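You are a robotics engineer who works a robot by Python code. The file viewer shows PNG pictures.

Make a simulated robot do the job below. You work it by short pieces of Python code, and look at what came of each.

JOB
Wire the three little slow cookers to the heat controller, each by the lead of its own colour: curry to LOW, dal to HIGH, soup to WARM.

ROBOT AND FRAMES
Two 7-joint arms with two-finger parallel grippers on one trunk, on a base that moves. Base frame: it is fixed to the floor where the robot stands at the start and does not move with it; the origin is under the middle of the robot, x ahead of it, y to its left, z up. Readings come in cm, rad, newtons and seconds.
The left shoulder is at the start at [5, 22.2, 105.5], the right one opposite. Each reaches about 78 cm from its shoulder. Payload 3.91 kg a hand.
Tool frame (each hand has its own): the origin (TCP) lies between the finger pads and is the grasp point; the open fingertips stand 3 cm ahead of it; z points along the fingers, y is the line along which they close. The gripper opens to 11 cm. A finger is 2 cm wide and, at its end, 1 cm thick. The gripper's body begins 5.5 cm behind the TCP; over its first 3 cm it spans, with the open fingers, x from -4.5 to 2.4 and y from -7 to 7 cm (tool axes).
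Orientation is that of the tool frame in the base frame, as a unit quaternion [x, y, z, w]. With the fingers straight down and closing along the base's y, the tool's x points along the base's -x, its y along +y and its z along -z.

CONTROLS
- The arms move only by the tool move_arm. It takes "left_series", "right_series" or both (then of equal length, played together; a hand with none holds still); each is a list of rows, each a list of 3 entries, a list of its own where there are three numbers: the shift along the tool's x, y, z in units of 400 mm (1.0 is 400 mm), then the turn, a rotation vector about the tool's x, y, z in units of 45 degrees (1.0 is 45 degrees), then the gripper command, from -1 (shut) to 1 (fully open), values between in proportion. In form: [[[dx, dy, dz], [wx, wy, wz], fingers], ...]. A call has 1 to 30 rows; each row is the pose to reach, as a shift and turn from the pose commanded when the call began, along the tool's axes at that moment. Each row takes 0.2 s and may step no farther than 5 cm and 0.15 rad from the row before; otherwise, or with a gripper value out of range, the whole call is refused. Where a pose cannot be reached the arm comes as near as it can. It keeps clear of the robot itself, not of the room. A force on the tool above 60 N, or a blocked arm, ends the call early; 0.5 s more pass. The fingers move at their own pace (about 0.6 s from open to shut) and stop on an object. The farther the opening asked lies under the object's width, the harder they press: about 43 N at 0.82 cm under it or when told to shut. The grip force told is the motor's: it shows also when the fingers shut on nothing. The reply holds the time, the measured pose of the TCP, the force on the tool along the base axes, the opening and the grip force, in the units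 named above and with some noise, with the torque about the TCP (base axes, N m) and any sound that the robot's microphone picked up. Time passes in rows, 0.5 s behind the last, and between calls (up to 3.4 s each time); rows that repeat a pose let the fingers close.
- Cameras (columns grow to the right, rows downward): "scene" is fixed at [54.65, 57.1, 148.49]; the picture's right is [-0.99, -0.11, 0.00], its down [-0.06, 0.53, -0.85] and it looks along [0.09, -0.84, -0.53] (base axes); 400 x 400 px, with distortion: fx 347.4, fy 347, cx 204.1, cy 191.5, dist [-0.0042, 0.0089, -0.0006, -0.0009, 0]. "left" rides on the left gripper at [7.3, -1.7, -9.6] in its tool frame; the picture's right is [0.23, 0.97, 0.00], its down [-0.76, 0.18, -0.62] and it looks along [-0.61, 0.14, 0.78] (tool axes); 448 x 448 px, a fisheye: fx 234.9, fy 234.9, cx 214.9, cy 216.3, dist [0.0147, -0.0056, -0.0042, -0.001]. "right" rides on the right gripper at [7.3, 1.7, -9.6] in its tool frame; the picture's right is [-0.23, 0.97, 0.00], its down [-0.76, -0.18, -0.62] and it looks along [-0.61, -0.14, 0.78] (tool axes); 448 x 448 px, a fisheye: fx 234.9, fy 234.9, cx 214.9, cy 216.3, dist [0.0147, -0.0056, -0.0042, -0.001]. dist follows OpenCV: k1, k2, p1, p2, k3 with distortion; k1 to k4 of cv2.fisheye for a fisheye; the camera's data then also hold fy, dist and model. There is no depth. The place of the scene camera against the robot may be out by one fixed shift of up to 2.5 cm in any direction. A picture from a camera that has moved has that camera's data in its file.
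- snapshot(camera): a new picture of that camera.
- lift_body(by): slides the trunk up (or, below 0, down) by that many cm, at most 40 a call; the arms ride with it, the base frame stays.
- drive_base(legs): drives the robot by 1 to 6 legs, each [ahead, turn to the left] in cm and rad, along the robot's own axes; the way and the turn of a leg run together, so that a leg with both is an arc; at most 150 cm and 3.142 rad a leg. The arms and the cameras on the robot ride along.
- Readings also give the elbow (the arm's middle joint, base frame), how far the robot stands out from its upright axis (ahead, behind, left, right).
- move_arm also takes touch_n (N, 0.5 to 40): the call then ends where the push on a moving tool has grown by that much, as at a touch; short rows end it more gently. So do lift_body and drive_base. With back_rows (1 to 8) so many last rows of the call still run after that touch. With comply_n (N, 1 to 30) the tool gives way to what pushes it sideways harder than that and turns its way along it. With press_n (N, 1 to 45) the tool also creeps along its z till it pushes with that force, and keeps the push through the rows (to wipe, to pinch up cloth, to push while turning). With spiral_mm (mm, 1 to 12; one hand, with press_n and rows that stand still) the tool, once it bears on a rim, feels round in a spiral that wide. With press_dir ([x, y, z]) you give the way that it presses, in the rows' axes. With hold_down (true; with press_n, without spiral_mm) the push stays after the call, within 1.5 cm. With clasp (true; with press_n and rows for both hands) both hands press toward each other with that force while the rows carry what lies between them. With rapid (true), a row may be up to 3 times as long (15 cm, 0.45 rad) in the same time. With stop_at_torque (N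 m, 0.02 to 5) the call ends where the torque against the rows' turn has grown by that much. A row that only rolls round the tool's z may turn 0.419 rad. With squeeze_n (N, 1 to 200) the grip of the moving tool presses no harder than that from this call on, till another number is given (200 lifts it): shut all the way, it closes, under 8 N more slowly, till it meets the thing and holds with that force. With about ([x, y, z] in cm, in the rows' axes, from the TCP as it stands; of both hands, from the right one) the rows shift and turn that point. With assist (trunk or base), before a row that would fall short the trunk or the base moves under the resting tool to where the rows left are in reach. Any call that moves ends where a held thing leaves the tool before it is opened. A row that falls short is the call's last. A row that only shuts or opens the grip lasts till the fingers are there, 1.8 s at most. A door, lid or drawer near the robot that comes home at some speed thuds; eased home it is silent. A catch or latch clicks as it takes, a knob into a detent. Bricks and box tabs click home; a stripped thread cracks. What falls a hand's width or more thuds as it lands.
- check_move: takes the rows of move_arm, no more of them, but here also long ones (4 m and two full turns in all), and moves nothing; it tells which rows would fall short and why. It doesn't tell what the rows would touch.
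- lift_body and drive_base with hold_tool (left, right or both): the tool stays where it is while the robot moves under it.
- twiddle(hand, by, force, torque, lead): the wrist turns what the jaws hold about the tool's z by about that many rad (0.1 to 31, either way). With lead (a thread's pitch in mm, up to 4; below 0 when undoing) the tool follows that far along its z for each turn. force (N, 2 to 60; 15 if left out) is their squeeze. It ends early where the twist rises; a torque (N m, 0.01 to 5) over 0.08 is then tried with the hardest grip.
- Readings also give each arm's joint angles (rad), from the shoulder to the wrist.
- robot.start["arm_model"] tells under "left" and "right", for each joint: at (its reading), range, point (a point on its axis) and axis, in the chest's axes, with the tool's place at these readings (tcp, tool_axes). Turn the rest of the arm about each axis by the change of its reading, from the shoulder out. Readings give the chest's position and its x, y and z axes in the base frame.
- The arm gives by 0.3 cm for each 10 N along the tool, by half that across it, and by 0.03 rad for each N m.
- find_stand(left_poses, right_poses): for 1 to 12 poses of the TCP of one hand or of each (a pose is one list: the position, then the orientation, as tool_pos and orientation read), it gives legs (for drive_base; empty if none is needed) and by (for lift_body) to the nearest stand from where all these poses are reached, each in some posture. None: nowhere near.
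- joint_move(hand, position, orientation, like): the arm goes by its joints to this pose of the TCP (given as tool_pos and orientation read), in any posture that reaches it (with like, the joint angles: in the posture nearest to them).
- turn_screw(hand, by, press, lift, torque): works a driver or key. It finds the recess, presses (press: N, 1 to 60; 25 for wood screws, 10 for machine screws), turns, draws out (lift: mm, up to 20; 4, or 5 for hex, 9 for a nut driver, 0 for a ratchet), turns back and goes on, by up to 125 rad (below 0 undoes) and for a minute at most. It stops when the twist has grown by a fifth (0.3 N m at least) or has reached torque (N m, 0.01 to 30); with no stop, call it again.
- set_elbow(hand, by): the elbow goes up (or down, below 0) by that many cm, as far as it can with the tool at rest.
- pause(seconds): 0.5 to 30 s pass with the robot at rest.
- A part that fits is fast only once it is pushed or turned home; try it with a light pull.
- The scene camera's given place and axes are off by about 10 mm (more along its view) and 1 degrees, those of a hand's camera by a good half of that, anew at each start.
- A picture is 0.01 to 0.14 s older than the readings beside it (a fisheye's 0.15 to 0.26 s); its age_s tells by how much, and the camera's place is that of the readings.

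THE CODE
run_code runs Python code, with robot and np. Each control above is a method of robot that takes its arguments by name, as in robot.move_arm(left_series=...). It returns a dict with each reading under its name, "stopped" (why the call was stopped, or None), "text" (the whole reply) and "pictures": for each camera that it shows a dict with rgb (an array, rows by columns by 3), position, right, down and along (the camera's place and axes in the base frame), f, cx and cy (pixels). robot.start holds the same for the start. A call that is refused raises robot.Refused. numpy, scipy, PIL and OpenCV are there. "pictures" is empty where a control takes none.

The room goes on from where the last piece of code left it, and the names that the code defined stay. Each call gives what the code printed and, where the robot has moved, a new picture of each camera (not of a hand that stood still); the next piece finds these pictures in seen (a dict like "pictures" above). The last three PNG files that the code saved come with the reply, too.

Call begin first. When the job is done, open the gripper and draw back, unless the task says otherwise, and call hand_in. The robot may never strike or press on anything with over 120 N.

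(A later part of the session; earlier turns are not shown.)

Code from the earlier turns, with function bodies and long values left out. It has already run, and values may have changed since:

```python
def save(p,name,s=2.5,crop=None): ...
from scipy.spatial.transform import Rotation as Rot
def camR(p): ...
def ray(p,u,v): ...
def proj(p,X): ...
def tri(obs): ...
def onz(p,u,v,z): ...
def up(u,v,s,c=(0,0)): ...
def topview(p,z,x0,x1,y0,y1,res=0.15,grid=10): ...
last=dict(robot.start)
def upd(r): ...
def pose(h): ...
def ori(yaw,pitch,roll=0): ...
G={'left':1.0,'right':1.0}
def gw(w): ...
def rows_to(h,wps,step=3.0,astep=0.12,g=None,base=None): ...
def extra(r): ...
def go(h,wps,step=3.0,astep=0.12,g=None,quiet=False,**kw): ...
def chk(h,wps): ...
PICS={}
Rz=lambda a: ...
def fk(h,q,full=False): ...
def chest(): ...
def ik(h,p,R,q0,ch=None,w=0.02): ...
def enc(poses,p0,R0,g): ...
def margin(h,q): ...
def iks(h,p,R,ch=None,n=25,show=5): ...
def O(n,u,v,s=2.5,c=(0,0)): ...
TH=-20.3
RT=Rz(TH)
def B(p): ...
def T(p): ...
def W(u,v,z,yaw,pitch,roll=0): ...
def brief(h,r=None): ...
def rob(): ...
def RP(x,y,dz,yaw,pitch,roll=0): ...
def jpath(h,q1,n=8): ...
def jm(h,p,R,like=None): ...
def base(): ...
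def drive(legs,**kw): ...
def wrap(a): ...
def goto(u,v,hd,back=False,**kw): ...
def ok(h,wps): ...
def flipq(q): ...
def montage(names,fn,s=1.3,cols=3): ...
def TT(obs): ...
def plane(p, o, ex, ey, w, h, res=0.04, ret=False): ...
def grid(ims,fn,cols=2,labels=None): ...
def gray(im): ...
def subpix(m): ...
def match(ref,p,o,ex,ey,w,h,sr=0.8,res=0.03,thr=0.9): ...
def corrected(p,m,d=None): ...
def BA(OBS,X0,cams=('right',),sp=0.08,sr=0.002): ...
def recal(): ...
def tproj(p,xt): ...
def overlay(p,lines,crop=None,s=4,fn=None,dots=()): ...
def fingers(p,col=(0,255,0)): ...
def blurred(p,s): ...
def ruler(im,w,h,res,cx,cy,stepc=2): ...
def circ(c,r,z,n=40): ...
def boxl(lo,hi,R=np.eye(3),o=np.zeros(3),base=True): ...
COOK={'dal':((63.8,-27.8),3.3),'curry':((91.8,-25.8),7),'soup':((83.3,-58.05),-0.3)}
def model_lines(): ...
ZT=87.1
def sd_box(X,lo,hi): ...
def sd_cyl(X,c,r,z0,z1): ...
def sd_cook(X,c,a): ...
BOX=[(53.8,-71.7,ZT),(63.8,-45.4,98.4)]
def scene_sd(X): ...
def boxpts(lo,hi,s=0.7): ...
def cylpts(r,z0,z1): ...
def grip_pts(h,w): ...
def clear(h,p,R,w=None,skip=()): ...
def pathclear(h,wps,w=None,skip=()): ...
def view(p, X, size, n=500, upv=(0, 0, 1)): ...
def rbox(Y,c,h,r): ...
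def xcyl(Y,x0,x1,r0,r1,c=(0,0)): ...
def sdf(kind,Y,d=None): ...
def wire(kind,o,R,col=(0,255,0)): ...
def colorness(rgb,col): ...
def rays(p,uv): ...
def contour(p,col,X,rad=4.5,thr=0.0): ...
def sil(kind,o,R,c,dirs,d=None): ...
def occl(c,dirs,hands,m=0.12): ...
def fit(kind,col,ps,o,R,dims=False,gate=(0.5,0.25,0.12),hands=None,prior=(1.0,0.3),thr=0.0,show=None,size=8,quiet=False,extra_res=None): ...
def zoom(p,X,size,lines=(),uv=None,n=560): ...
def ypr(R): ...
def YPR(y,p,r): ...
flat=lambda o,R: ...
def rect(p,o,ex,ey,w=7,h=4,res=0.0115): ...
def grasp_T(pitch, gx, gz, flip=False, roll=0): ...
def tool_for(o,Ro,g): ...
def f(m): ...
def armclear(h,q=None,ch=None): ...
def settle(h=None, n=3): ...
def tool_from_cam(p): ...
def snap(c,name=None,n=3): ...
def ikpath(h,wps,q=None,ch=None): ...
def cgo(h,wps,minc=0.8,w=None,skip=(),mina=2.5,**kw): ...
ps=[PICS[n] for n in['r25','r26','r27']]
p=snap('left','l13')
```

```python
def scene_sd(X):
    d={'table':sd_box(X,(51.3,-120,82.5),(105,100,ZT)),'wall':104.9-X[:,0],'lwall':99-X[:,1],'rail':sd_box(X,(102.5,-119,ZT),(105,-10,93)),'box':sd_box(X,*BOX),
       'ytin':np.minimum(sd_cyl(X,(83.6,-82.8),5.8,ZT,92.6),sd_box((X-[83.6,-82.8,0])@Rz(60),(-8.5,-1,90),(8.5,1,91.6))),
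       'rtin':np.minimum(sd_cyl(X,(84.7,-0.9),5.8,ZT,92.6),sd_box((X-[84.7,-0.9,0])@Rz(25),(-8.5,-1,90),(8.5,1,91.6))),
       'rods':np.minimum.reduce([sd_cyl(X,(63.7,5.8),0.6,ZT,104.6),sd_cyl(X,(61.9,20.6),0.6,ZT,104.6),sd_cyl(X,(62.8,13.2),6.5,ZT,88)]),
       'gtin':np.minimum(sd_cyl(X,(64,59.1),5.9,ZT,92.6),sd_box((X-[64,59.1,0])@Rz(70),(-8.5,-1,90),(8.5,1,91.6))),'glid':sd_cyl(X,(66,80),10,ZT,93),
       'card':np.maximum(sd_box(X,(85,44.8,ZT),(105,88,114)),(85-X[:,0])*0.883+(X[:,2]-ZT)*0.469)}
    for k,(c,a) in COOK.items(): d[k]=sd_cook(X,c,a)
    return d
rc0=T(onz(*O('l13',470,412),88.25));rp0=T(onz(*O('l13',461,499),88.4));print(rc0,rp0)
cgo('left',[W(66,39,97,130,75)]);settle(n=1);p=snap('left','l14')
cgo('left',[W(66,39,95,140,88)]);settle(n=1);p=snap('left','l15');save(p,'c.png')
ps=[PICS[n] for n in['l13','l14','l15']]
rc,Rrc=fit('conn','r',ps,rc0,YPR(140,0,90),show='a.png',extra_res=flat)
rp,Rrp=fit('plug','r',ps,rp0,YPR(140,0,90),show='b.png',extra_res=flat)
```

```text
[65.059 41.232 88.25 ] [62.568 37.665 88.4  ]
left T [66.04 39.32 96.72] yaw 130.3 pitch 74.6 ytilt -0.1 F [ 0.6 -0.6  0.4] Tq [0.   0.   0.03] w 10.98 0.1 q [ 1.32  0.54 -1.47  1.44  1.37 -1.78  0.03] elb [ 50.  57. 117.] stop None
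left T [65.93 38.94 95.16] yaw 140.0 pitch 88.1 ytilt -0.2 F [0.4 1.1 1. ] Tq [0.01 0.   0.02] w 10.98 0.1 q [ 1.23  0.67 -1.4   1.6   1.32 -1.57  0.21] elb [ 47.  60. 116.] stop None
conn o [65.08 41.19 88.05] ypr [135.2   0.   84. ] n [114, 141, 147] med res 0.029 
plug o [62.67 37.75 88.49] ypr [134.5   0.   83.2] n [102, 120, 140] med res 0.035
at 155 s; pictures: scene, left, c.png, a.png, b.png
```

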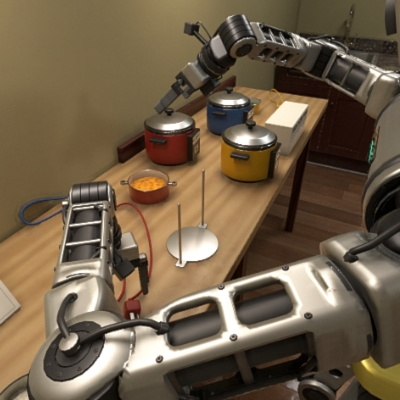

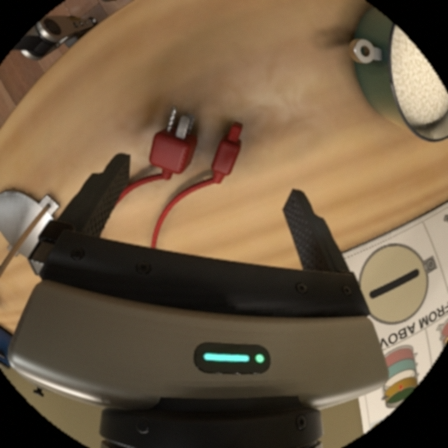

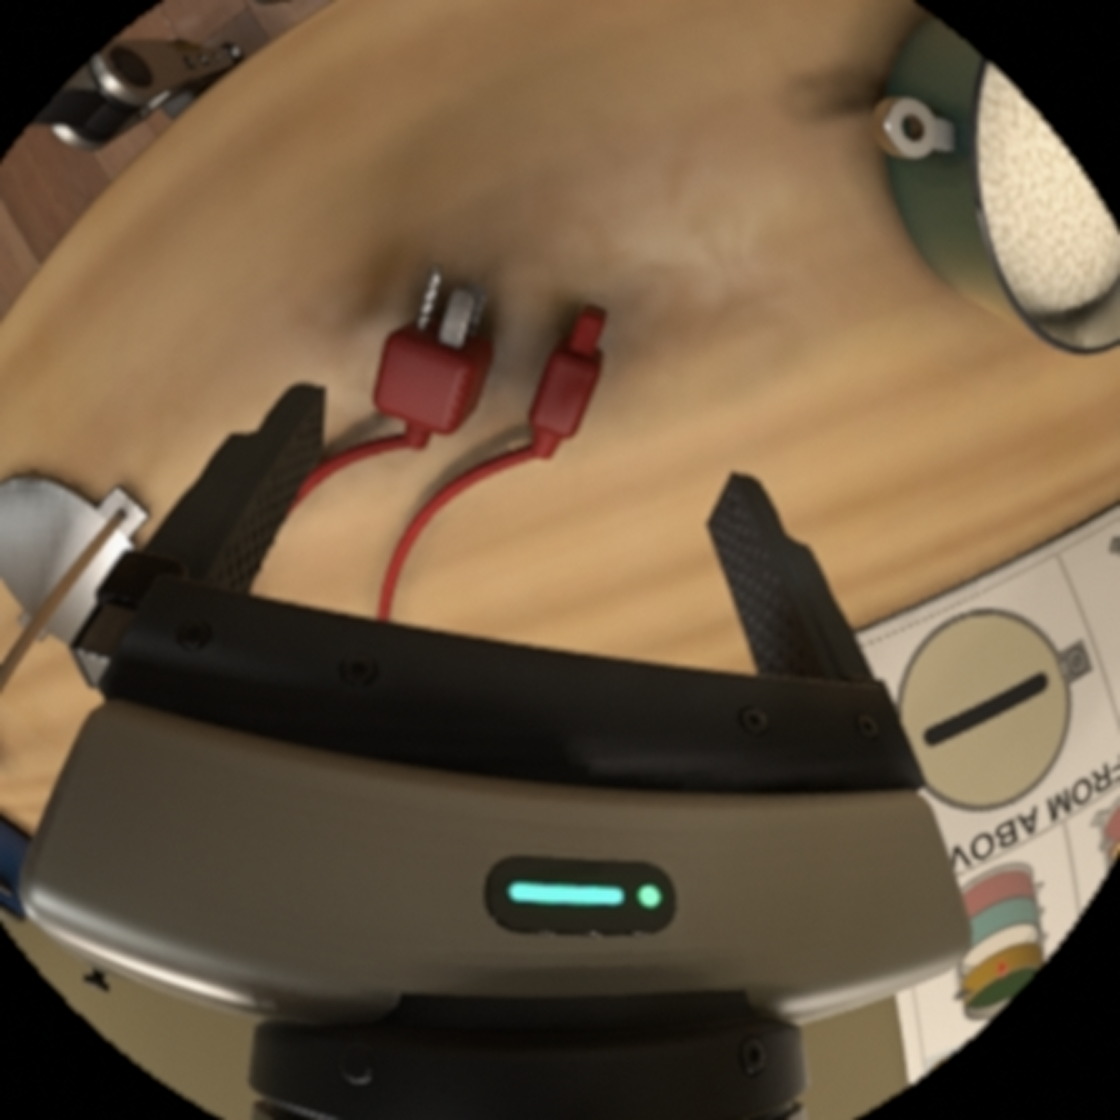

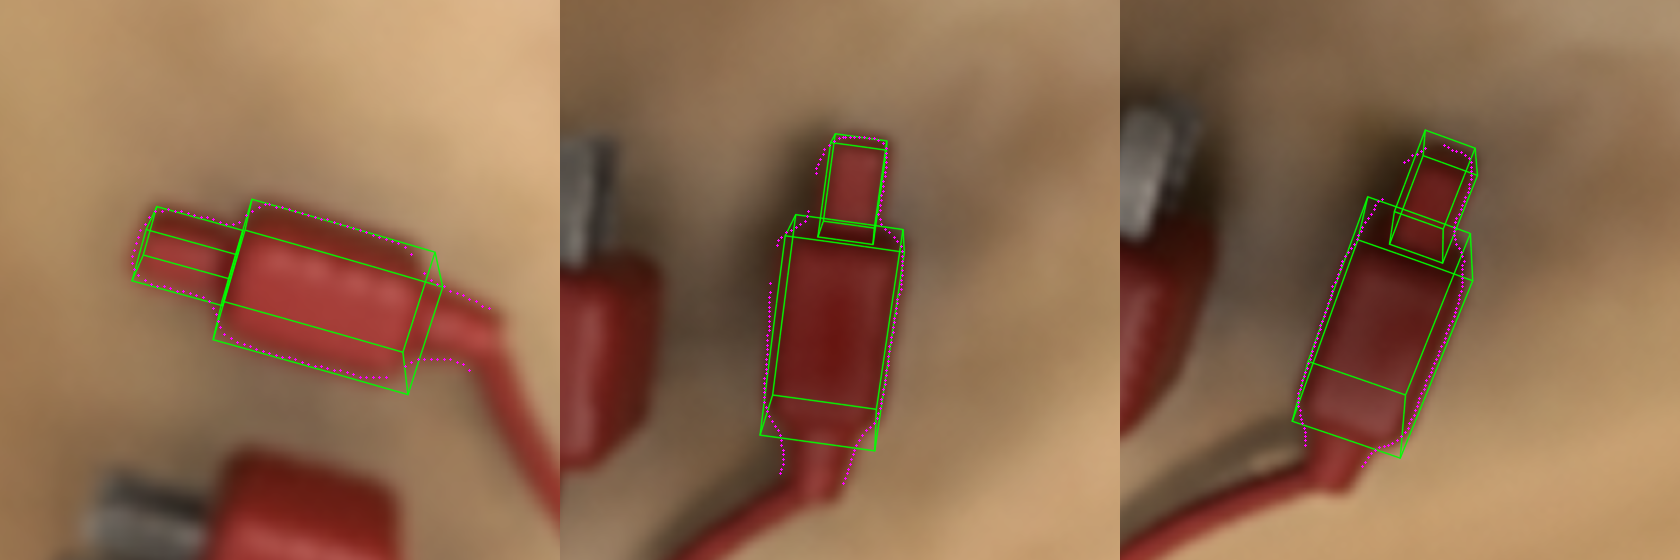

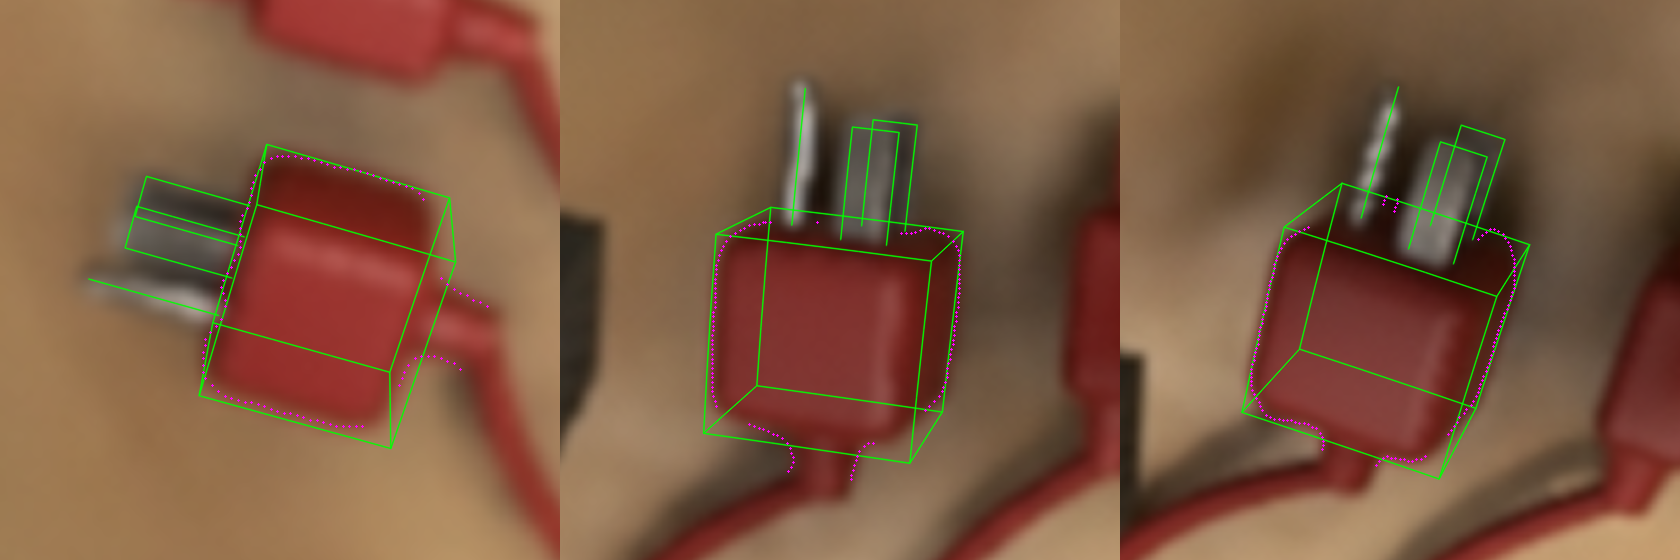

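```python
flat=lambda o,R: np.repeat([R[2,0],R[2,2]],20)/0.002
def grip(h,w,n=1,**kw):
    G[h]=gw(w);r=upd(robot.move_arm(**{h+'_series':[[[0,0,0],[0,0,0],G[h]]]*n},**kw));extra(r);return r
def rel(h,d,n=None,step=1.0,rot=None,quiet=False,**kw):
    # shift given in table axes, from the commanded pose
    p,R=pose(h);d=np.array(d,float);n=n or max(1,int(np.ceil(np.linalg.norm(d)/step)))
    dt=R.T@B(d);rv=np.zeros(3) if rot is None else R.T@B(np.radians(rot))
    r=upd(robot.move_arm(**{h+'_series':[[(dt*i/n/40).tolist(),(rv*i/n/(np.pi/4)).tolist(),G[h]] for i in range(1,n+1)]},**kw));extra(r)
    if not quiet: brief(h)
    return r
cgo('left',[W(71,43,93,135,90)],g=gw(0.0),w=11);grip('left',0)
cgo('left',[W(71,43,91.0,135,90)],minc=0.5)
rel('left',[0,0,-1.6],step=0.1,touch_n=2.5);settle();brief('left');p=snap('left');print('tcp from cam',T(p['tool'][0]))
rel('left',[0,0,3])
```

```text
left T [71.09 43.09 92.91] yaw 135.1 pitch 89.8 ytilt -0.1 F [ 0.1 -0.4 -0.1] Tq [0. 0. 0.] w 0.0 33.3 q [ 1.22  0.64 -1.38  1.33  1.31 -1.48 -0.11] elb [ 48.  59. 115.] stop None
clear [(0.9, 'fing', 'table'), (8.72, 'cam', 'gtin'), (8.93, 'body', 'gtin')]
left T [70.99 42.94 91.04] yaw 135.2 pitch 90.0 ytilt 0.0 F [ 0.1  0.4 -0.8] Tq [0.   0.   0.02] w 0.0 33.1 q [ 1.19  0.63 -1.39  1.31  1.29 -1.44 -0.12] elb [ 47.  59. 115.] stop None
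  >> stopped in row 12 (left hand): the force on the tool changed by as much as was asked; the commanded pose now lies on the row's line, as far along as the tool got
left T [70.85 42.91 89.98] yaw 135.2 pitch 90.0 ytilt 0.0 F [-0.8 -0.3  0.4] Tq [ 0.02  0.03 -0.02] w 0.0 33.6 q [ 1.17  0.62 -1.4   1.29  1.28 -1.42 -0.12] elb [ 48.  59. 114.] stop stopped in row 12 (left hand): the force on the tool changed by as much as was asked; the commanded pose now lies on the row's line, as far along as the tool got
left T [70.86 42.91 89.98] yaw 135.2 pitch 90.0 ytilt 0.0 F [-0.2 -0.3 -0.2] Tq [-0.02  0.    0.  ] w 0.0 33.3 q [ 1.17  0.62 -1.4   1.29  1.28 -1.42 -0.12] elb [ 48.  59. 114.] stop None
tcp from cam [70.977 42.798 90.069]
left T [70.97 42.95 93.1 ] yaw 135.1 pitch 89.8 ytilt 0.0 F [-0.2  0.3  0.2] Tq [0.01 0.04 0.03] w 0.0 33.1 q [ 1.21  0.64 -1.37  1.34  1.3  -1.49 -0.11] elb [ 47.  59. 115.] stop None
at 163 s; pictures: scene, left
```

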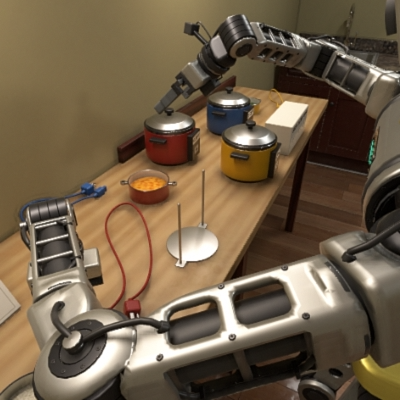

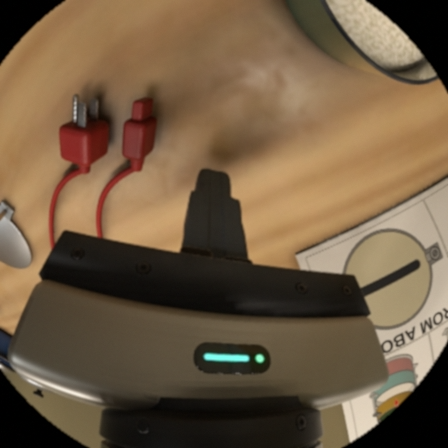

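```python
ZT=87.0
ax=Rrc[:,0]*[1,1,0];n_=np.cross(ax,[0,0,1]);cc=rc-1.4*ax;cc[2]=0;print(n_,cc)
w=7.0;yw=ypr(Rrc)[0]
def tp(n,h): return (B(cc+n_*(n+w/2)+[0,0,ZT+h+3]),ori(yw+TH,90))
grip('left',w)
cgo('left',[tp(-1.2,3.2)]);cgo('left',[tp(-1.2,1.8)],step=0.5);p=snap('left','l16')
a=overlay(p,fingers(p)+wire('conn',rc,Rrc),(80,60,330,260),3)
go('left',[tp(-0.8,1.8),tp(-0.11,2.12),tp(0.88,2.25),tp(1.3,2.25)],step=0.2,touch_n=6);settle(n=1);p=snap('left','l17')
b=overlay(p,[],(80,60,330,260),3);grid([a,b],'a.png')
```

```text
[ 0.704  0.71  -0.   ] [66.072 40.203  0.   ]
left T [67.81 41.83 93.02] yaw 135.2 pitch 89.8 ytilt 0.0 F [0.6 0.2 0. ] Tq [ 0.02 -0.02 -0.01] w 6.99 0.0 q [ 1.18  0.71 -1.37  1.52  1.28 -1.5   0.01] elb [ 46.  61. 115.] stop None
clear [(1.8, 'fing', 'table'), (8.24, 'body', 'gtin'), (8.61, 'fing', 'gtin')]
left T [67.67 41.9  91.83] yaw 135.0 pitch 89.9 ytilt -0.1 F [ 1.  -0.2 -0.5] Tq [ 0.02 -0.02 -0.02] w 6.99 0.0 q [ 1.16  0.7  -1.38  1.51  1.26 -1.48  0.  ] elb [ 46.  61. 114.] stop None
left T [69.31 43.5  92.34] yaw 135.2 pitch 90.3 ytilt -0.2 F [-0.7  0.6  0.8] Tq [-0.06  0.07  0.01] w 7.0 0.5 q [ 1.18  0.7  -1.36  1.42  1.28 -1.48 -0.08] elb [ 47.  60. 115.] stop None
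at 169 s; pictures: scene, left, a.png
```

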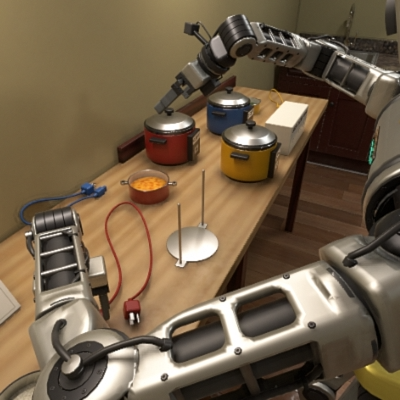

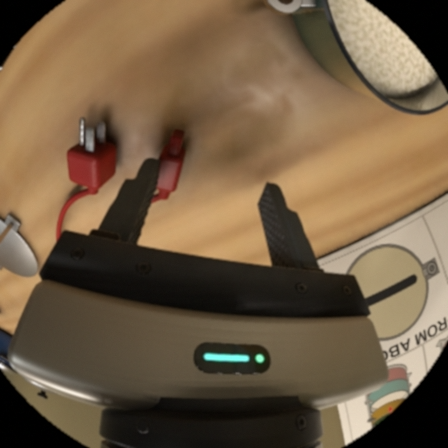

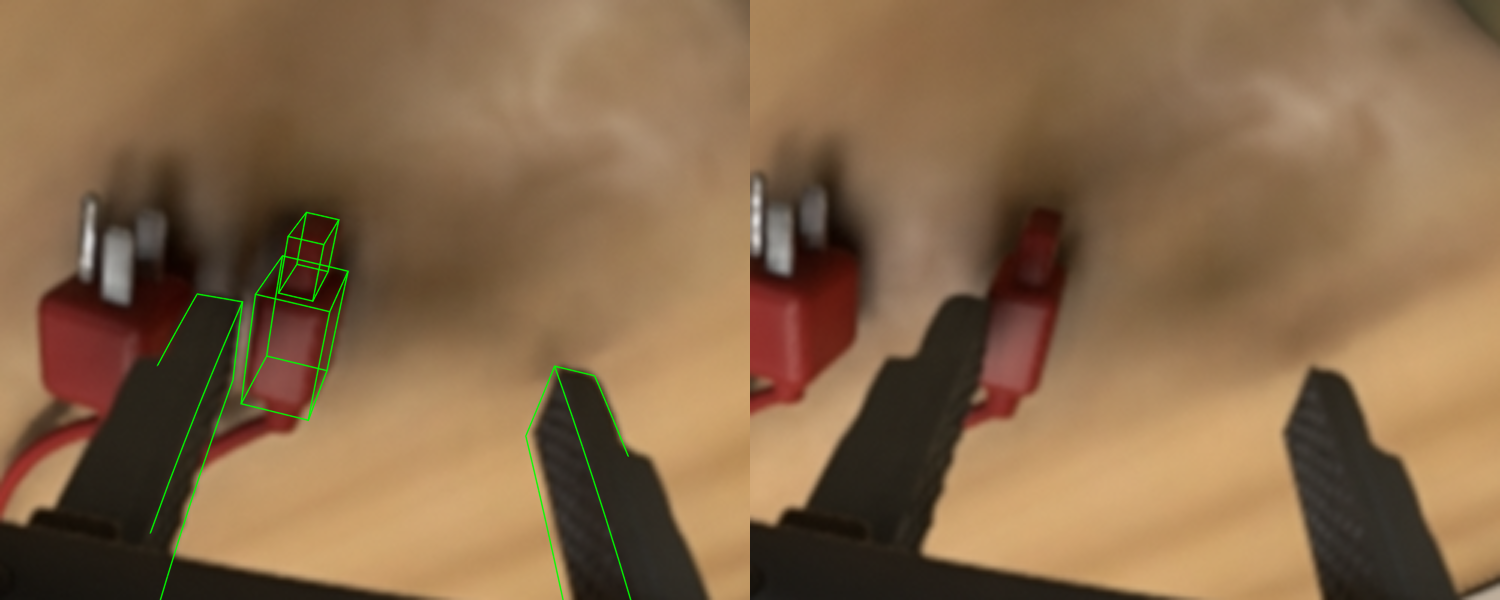

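```python
rel('left',list(-n_*0.5+[0,0,0.3]),step=0.3,quiet=True)
cc2=cc+n_*2.1
cgo('left',[(B(cc2+[0,0,94]),ori(yw+TH,90))]);p=snap('left','l18')
cgo('left',[(B(cc2+[0,0,94]-n_*2),ori(yw+TH-50,75))]);p=snap('left','l19')
rc,Rrc=fit('conn','r',[PICS['l18'],PICS['l19']],rc+n_*2.1,YPR(135,0,90),show='a.png',thr=0.02)
```

```text
left T [67.46 41.51 94.12] yaw 135.2 pitch 89.9 ytilt 0.1 F [0.1 1.1 0.2] Tq [ 0.01  0.03 -0.04] w 6.99 0.1 q [ 1.19  0.71 -1.35  1.55  1.28 -1.53  0.03] elb [ 46.  61. 115.] stop None
left T [66.19 40.35 93.88] yaw 85.4 pitch 74.8 ytilt 0.0 F [ 0.3 -0.2 -0.1] Tq [ 0.   -0.03 -0.02] w 6.99 0.0 q [ 1.3   0.6  -1.55  1.58  1.18 -1.66 -0.65] elb [ 49.  58. 116.] stop None
conn o [66.59 43.11 88.55] ypr [131.2  10.2 131.3] n [20, 15] med res 0.059
at 172 s; pictures: scene, left, a.png
```

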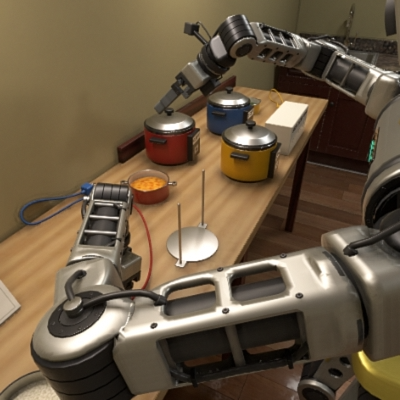

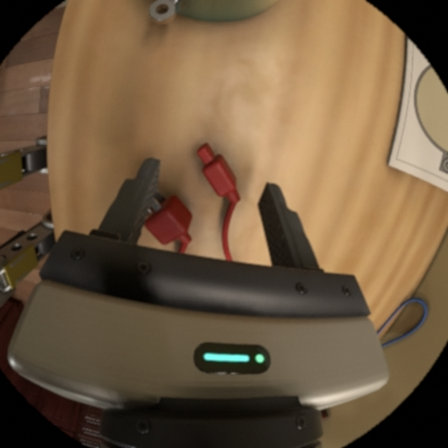

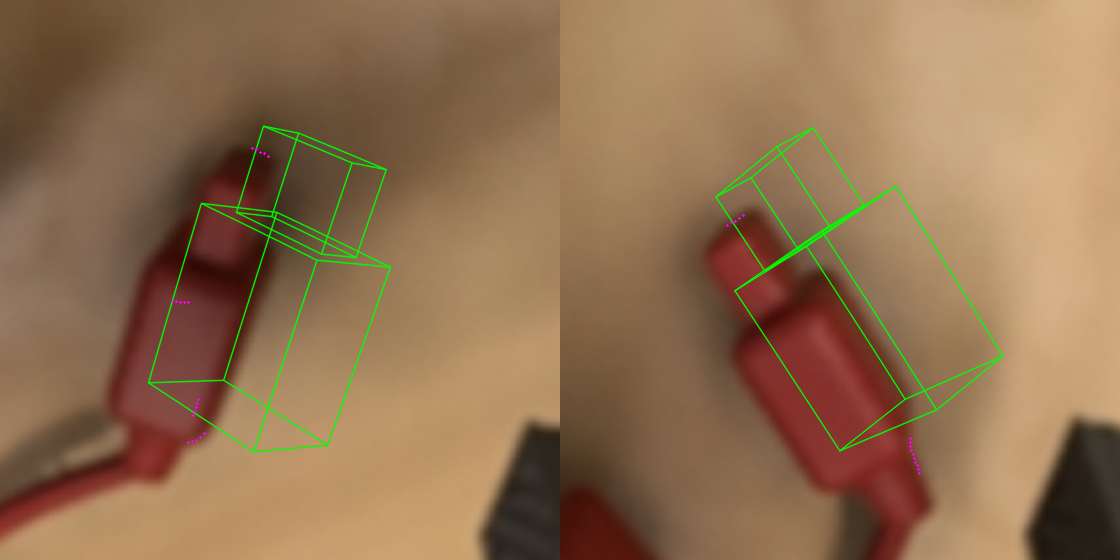

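```python
rc_old=np.array([65.08,41.19,88.15])
rc,Rrc=fit('conn','r',[PICS['l18'],PICS['l19']],rc_old+n_*0.9,YPR(135,0,90),gate=(0.9,0.5,0.25,0.12),show='a.png',thr=0.02,extra_res=flat)
o_,R_2=fit('conn','r',[PICS['l17']],rc_old+n_*2,YPR(135,0,110),gate=(0.9,0.5,0.25,0.12),show='b.png',thr=0.02,prior=(0.5,0.6))
```

```text
conn o [66.25 42.03 88.1 ] ypr [129.   0.  90.] n [145, 117] med res 0.040 
conn o [66.46 42.21 88.23] ypr [132.4  -9.8  88.6] n [134] med res 0.015
at 172 s; pictures: a.png, b.png
```

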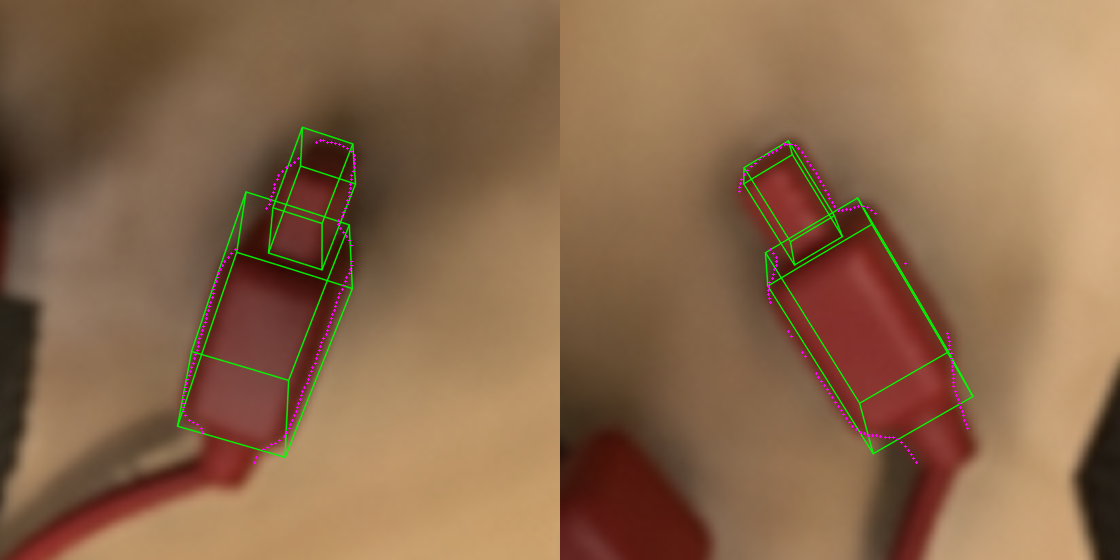

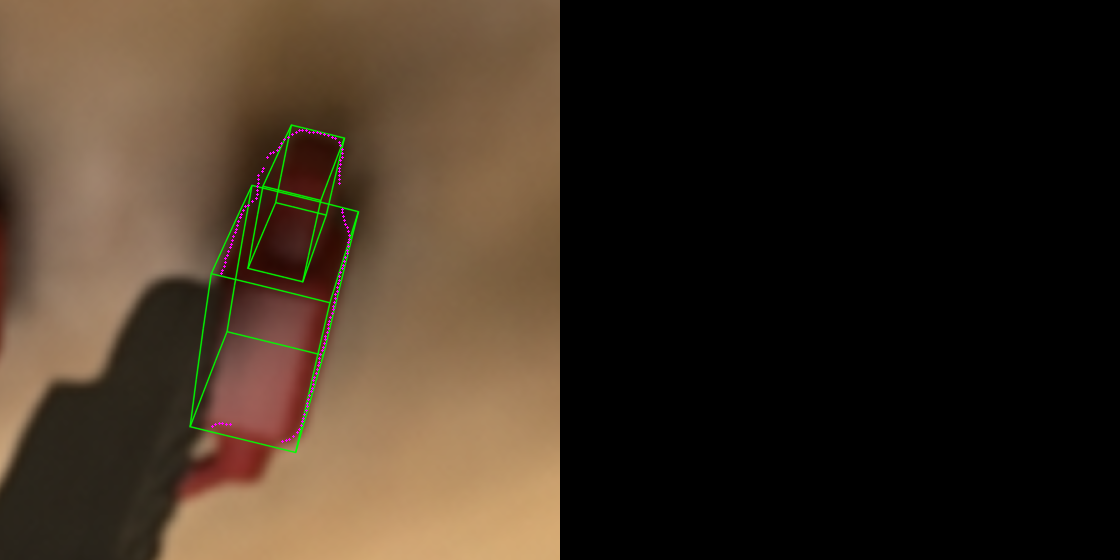

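```python
ax=Rrc[:,0]*[1,1,0];yw=ypr(Rrc)[0];cc=rc-1.4*ax;cc[2]=ZT+1.15
cgo('left',[W(cc[0],cc[1],94,yw,90)],g=gw(2.8))
cgo('left',[W(cc[0],cc[1],cc[2]+2.8,yw,90)],step=0.6,minc=0.5,touch_n=5)
grip('left',0);brief('left')
rel('left',[0,0,5]);settle(n=1);p=snap('left','l20');save(p,'a.png',2)
```

```text
left T [67.05 40.86 94.1 ] yaw 128.9 pitch 90.2 ytilt -0.1 F [ 0.3 -0.2  0.7] Tq [-0.04  0.    0.03] w 2.79 0.0 q [ 1.2   0.71 -1.38  1.56  1.3  -1.52 -0.06] elb [ 46.  61. 115.] stop None
clear [(0.95, 'fing', 'table'), (8.82, 'body', 'gtin'), (9.27, 'cam', 'gtin')]
left T [67.16 40.84 90.93] yaw 128.9 pitch 89.7 ytilt 0.1 F [-1.1  0.   0.4] Tq [-0.01  0.04 -0.01] w 2.79 0.1 q [ 1.16  0.68 -1.4   1.51  1.25 -1.46 -0.08] elb [ 46.  60. 113.] stop None
left T [67.32 41.   90.82] yaw 128.9 pitch 89.7 ytilt 0.1 F [0.4 0.9 0.4] Tq [ 0.05 -0.   -0.02] w 1.59 43.9 q [ 1.16  0.69 -1.4   1.51  1.25 -1.46 -0.08] elb [ 46.  60. 113.] stop None
left T [67.35 40.97 95.92] yaw 128.9 pitch 89.7 ytilt 0.1 F [-0.2 -0.2 -0.5] Tq [ 0.02  0.01 -0.02] w 1.59 42.4 q [ 1.23  0.71 -1.36  1.57  1.31 -1.56 -0.06] elb [ 47.  61. 116.] stop None
at 178 s; pictures: scene, left, a.png
```

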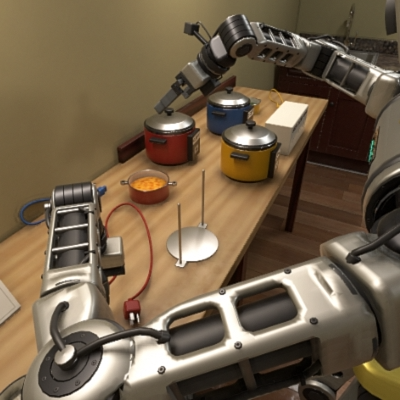

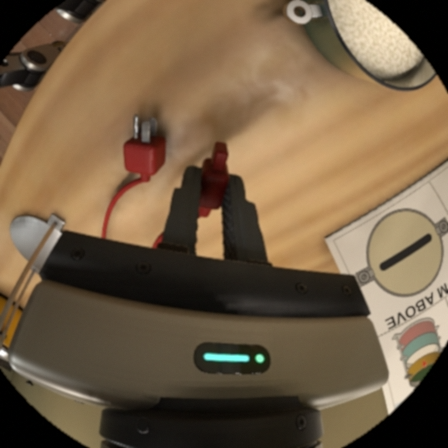

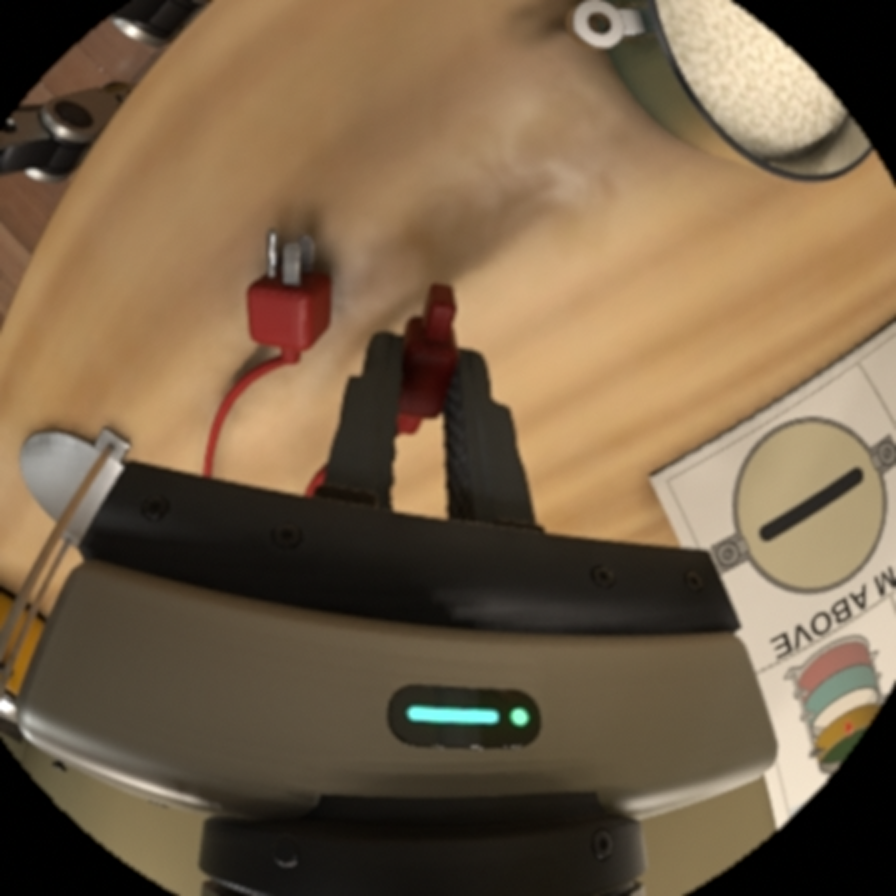

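```python
def GP(c,Rt,gz): return (B(np.array(c,float)-Rt[:,2]*gz),RT@Rt)   # grasp point c (table), tool axes in table frame
Ry=lambda a:Rot.from_euler('y',a,degrees=True).as_matrix()
Rx=lambda a:Rot.from_euler('x',a,degrees=True).as_matrix()
R1=ori(90,90);R2=Ry(-55)@R1
cgo('left',[GP((73,43,93),R1,2.8),GP((73,43,92),R2,2.8)],w=1.6,step=2,astep=0.1)
print(clear('left',*GP((73,43,ZT+1.8),R2,2.8),w=1.6)[:3])
cgo('left',[GP((73,43,ZT+1.8),R2,2.8)],w=1.6,minc=0.1,step=0.4,touch_n=3)
p=snap('left','l21');save(p,'a.png',2)
```

```text
left T [70.67 42.95 93.77] yaw 90.4 pitch 90.4 ytilt 55.0 F [-0.3 -0.2 -0.1] Tq [0.   0.02 0.  ] w 1.59 42.7 q [ 0.9   0.94 -1.43  1.94  0.07 -1.   -0.12] elb [ 39.  66. 112.] stop None
[(0.21, 'fing', 'table'), (0.83, 'body', 'table'), (1.41, 'cam', 'gtin')]
clear [(0.21, 'fing', 'table'), (0.83, 'body', 'table'), (1.41, 'cam', 'gtin')]
left T [70.61 43.06 90.28] yaw 90.2 pitch 90.0 ytilt 54.9 F [-0.3  0.4  0.9] Tq [-0.03  0.03  0.  ] w 1.59 43.3 q [ 0.87  0.91 -1.47  1.86 -0.01 -0.95 -0.06] elb [ 39.  65. 111.] stop None
at 184 s; pictures: scene, left, a.png
```

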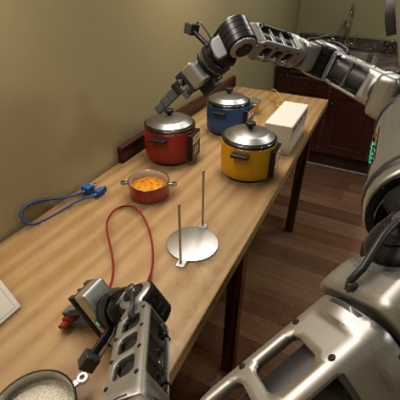

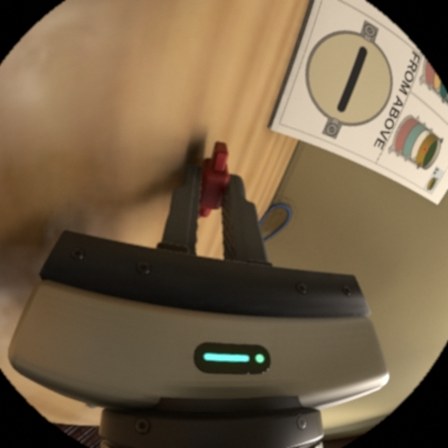

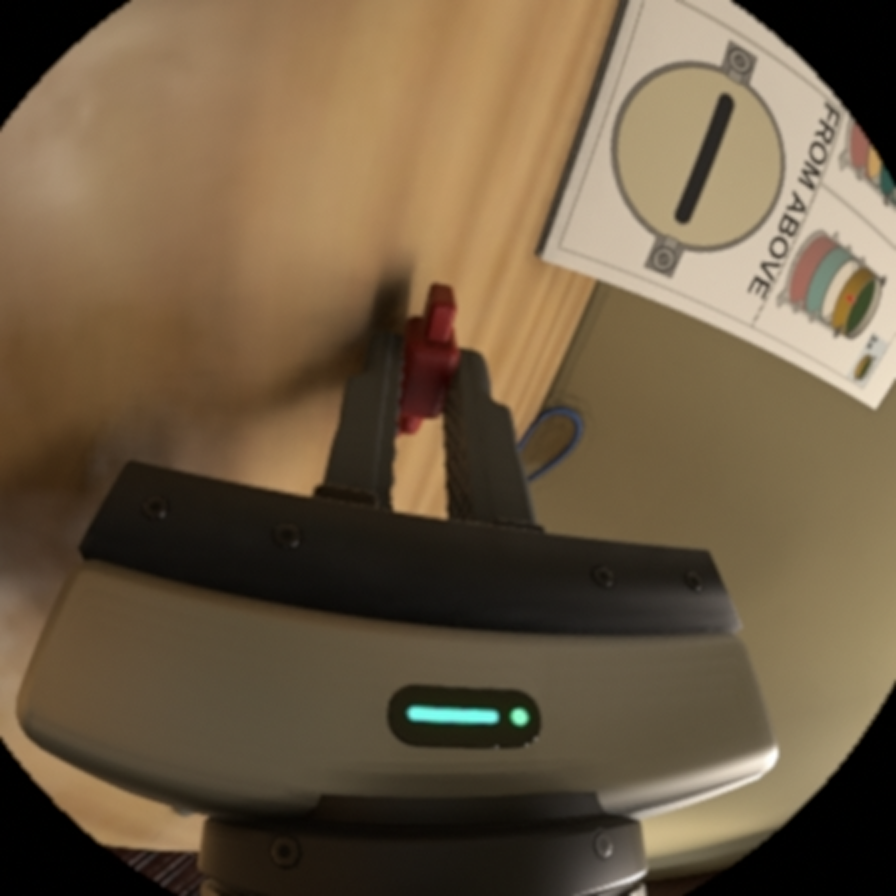

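```python
rel('left',[0.1,0,0.2],quiet=True);grip('left',2.2);brief('left');p1=snap('left','l22')
rel('left',[-3,0,0.3],step=0.3,touch_n=4);p2=snap('left','l23')
grid([overlay(q,[],(120,80,320,260),3) for q in(p1,p2)],'a.png')
```

```text
left T [70.77 43.15 90.47] yaw 90.2 pitch 90.1 ytilt 54.8 F [-0.2  0.   0.6] Tq [ 0.   -0.04 -0.02] w 2.18 0.0 q [ 0.88  0.91 -1.47  1.86  0.   -0.95 -0.06] elb [ 39.  65. 111.] stop None
left T [67.74 43.03 90.7 ] yaw 90.2 pitch 90.1 ytilt 54.8 F [ 0.4 -0.1  0.7] Tq [0.03 0.01 0.02] w 2.18 0.0 q [ 0.83  0.96 -1.47  1.97 -0.05 -1.01 -0.03] elb [ 38.  66. 111.] stop None
at 188 s; pictures: scene, left, a.png
```

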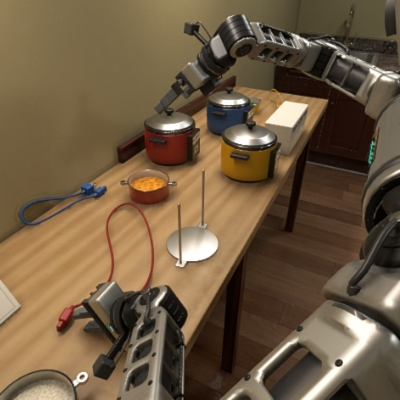

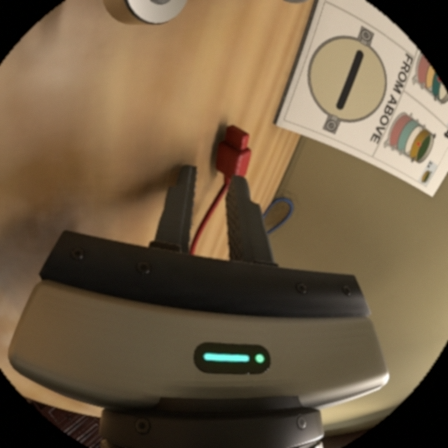

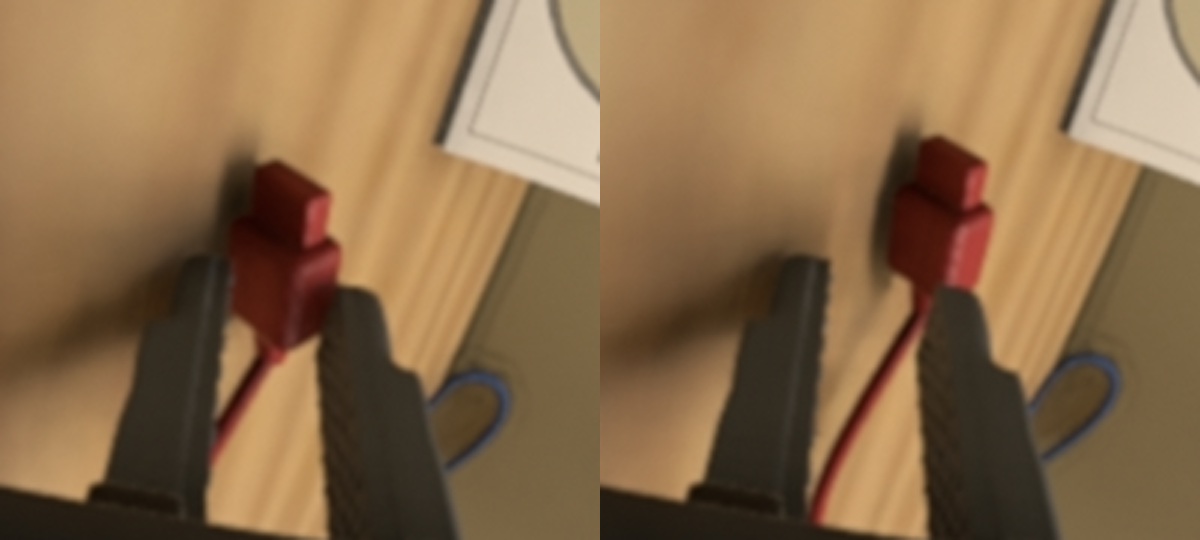

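```python
rel('left',[-0.5,0,5],quiet=True)
cgo('left',[W(73,44,96,85,90)],g=gw(6));p=snap('left','l24')
c0=T(onz(PICS['l23'],*up(945,205,3,(120-200,80)),88.15));print(c0)
cgo('left',[W(73.5,45,94,85,110)]);p=snap('left','l25')
rc,Rrc=fit('conn','r',[PICS[n] for n in('l23','l24','l25')],[73.6,44.4,88.15],YPR(88,0,90),gate=(0.9,0.5,0.25,0.12),show='a.png',thr=0.02,extra_res=flat)
def hand_sd(h,Y,w):
    cy=1.9 if h=='right' else -1.9;Z=Y.copy();Z[:,1]=np.abs(Z[:,1])
    return {'fing':np.minimum(sd_box(Z,(-1,w/2,0),(1,w/2+1,3)),sd_box(Z,(-1,w/2,-5.5),(1,w/2+1.6,0))),'body':sd_box(Y,(-2.4,-7,-10),(2.4,7,-5.5)),'motor':sd_box(Y,(-4.5,-3,-9.4),(-2.4,3,-5.5)),
      'wrist':sd_cyl(Y,(0,0),3.6,-22,-10),'cam':sd_box(Y,(5.8,cy-1.5,-12.4),(9.3,cy+1.5,-9.4))}
def mutual(pl,wl,pr,wr):
    out=[]
    for a,Q in grip_pts('left',wl).items():
        Y=(Q@pl[1].T+pl[0]-pr[0])@pr[1]
        for b,d in hand_sd('right',Y,wr).items(): out.append((round(float(d.min()),2),a,b))
    return sorted(out)[:4]
def nose_grasp(tilt,roll=-90,hx=0.12,low=1.0):
    # tool comes from the object's +y side (roll -90), leaning toward the nose; fingertip corner hx off the seating face
    R=ori(0,90+tilt);t=np.radians(tilt)
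    corner=np.array([hx,0,-low+2*np.sin(t)])     # the tip's corner nearest the body
    p=corner-R@np.array([-1,0,3]);Q=Rx(roll);return Q@p,Q@R
for tilt in(20,30,35,40):
    gA=nose_grasp(tilt);gB=grasp_T(85,1.4,2.3);print(tilt,gA[0],mutual(gA,0.75,gB,3.5))
```

```text
left T [72.88 43.9  96.06] yaw 85.0 pitch 90.0 ytilt 0.3 F [0.  0.  0.1] Tq [ 0.02  0.03 -0.03] w 5.98 0.0 q [ 1.3   0.63 -1.4   1.26  1.36 -1.51 -1.04] elb [ 48.  59. 117.] stop None
[74.353 44.219 88.15 ]
left T [73.67 44.96 94.03] yaw 84.9 pitch 109.9 ytilt 0.4 F [ 0.2 -0.7  0.3] Tq [-0.    0.04 -0.02] w 5.98 0.0 q [ 1.17  0.67 -1.24  1.09  1.6  -1.4  -1.33] elb [ 47.  60. 115.] stop None
conn o [73.55 44.86 88.41] ypr [102.9   0.   90. ] n [147, 114, 106] med res 0.041 
20 [2.086 2.161 0.   ] [(1.18, 'fing', 'fing'), (2.06, 'body', 'body'), (5.22, 'motor', 'body'), (5.3, 'motor', 'fing')]
30 [2.486 2.098 0.   ] [(1.31, 'fing', 'fing'), (3.19, 'body', 'body'), (5.51, 'motor', 'body'), (5.96, 'motor', 'fing')]
35 [2.66  2.031 0.   ] [(1.31, 'fing', 'fing'), (3.78, 'body', 'body'), (5.71, 'motor', 'body'), (6.2, 'fing', 'body')]
40 [2.814 1.941 0.   ] [(1.32, 'fing', 'fing'), (4.37, 'body', 'body'), (5.97, 'motor', 'body'), (6.25, 'fing', 'body')]
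at 193 s; pictures: scene, left, a.png
```

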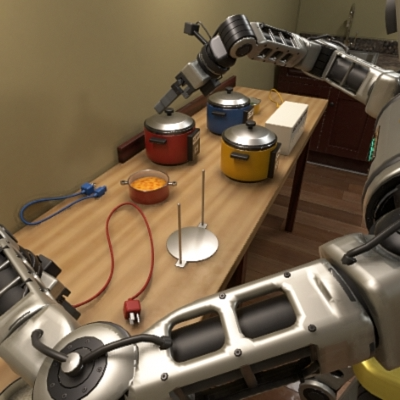

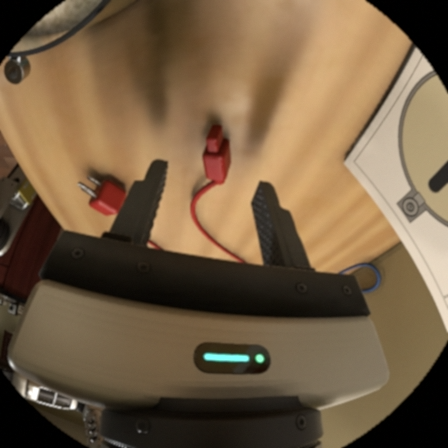

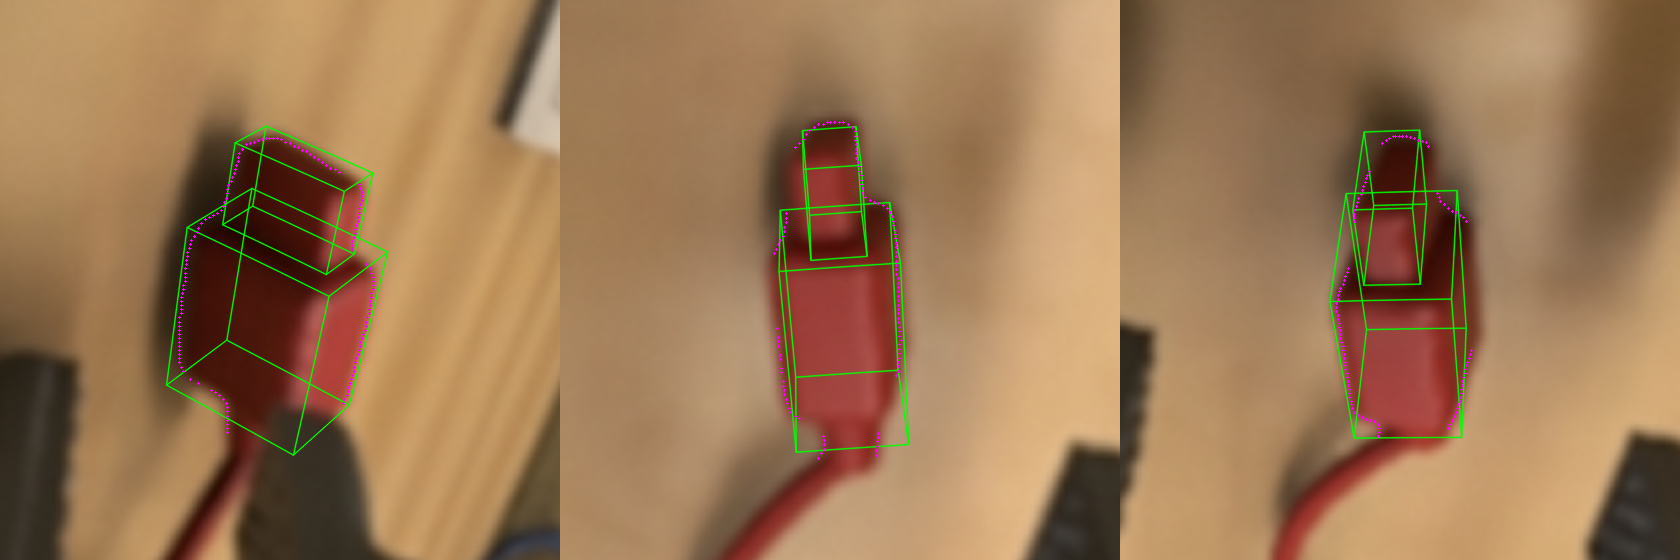

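```python
rc,Rrc=fit('conn','r',[PICS[n] for n in('l23','l24','l25')],rc,YPR(103,0,75),gate=(0.4,0.25,0.15,0.12),show='a.png',thr=0.0)
gA=nose_grasp(30)
for tilt in (25,30,35):
    t=tool_for(rc*[1,1,0]+[0,0,88.2],YPR(ypr(Rrc)[0],0,90),nose_grasp(tilt));print(tilt,T(t[0]),clear('left',*t,w=2.2)[:3])
```

```text
conn o [73.55 44.85 88.4 ] ypr [104.2  -0.2  83.1] n [160, 126, 141] med res 0.052 
25 [72.988 47.072 90.342] [(0.2, 'fing', 'table'), (2.33, 'cam', 'gtin'), (3.87, 'body', 'gtin')]
30 [72.941 47.258 90.298] [(0.2, 'fing', 'table'), (1.19, 'cam', 'gtin'), (3.19, 'body', 'gtin')]
35 [72.898 47.426 90.231] [(-0.0, 'cam', 'gtin'), (0.2, 'fing', 'table'), (2.47, 'body', 'gtin')]
at 193 s; pictures: a.png
```

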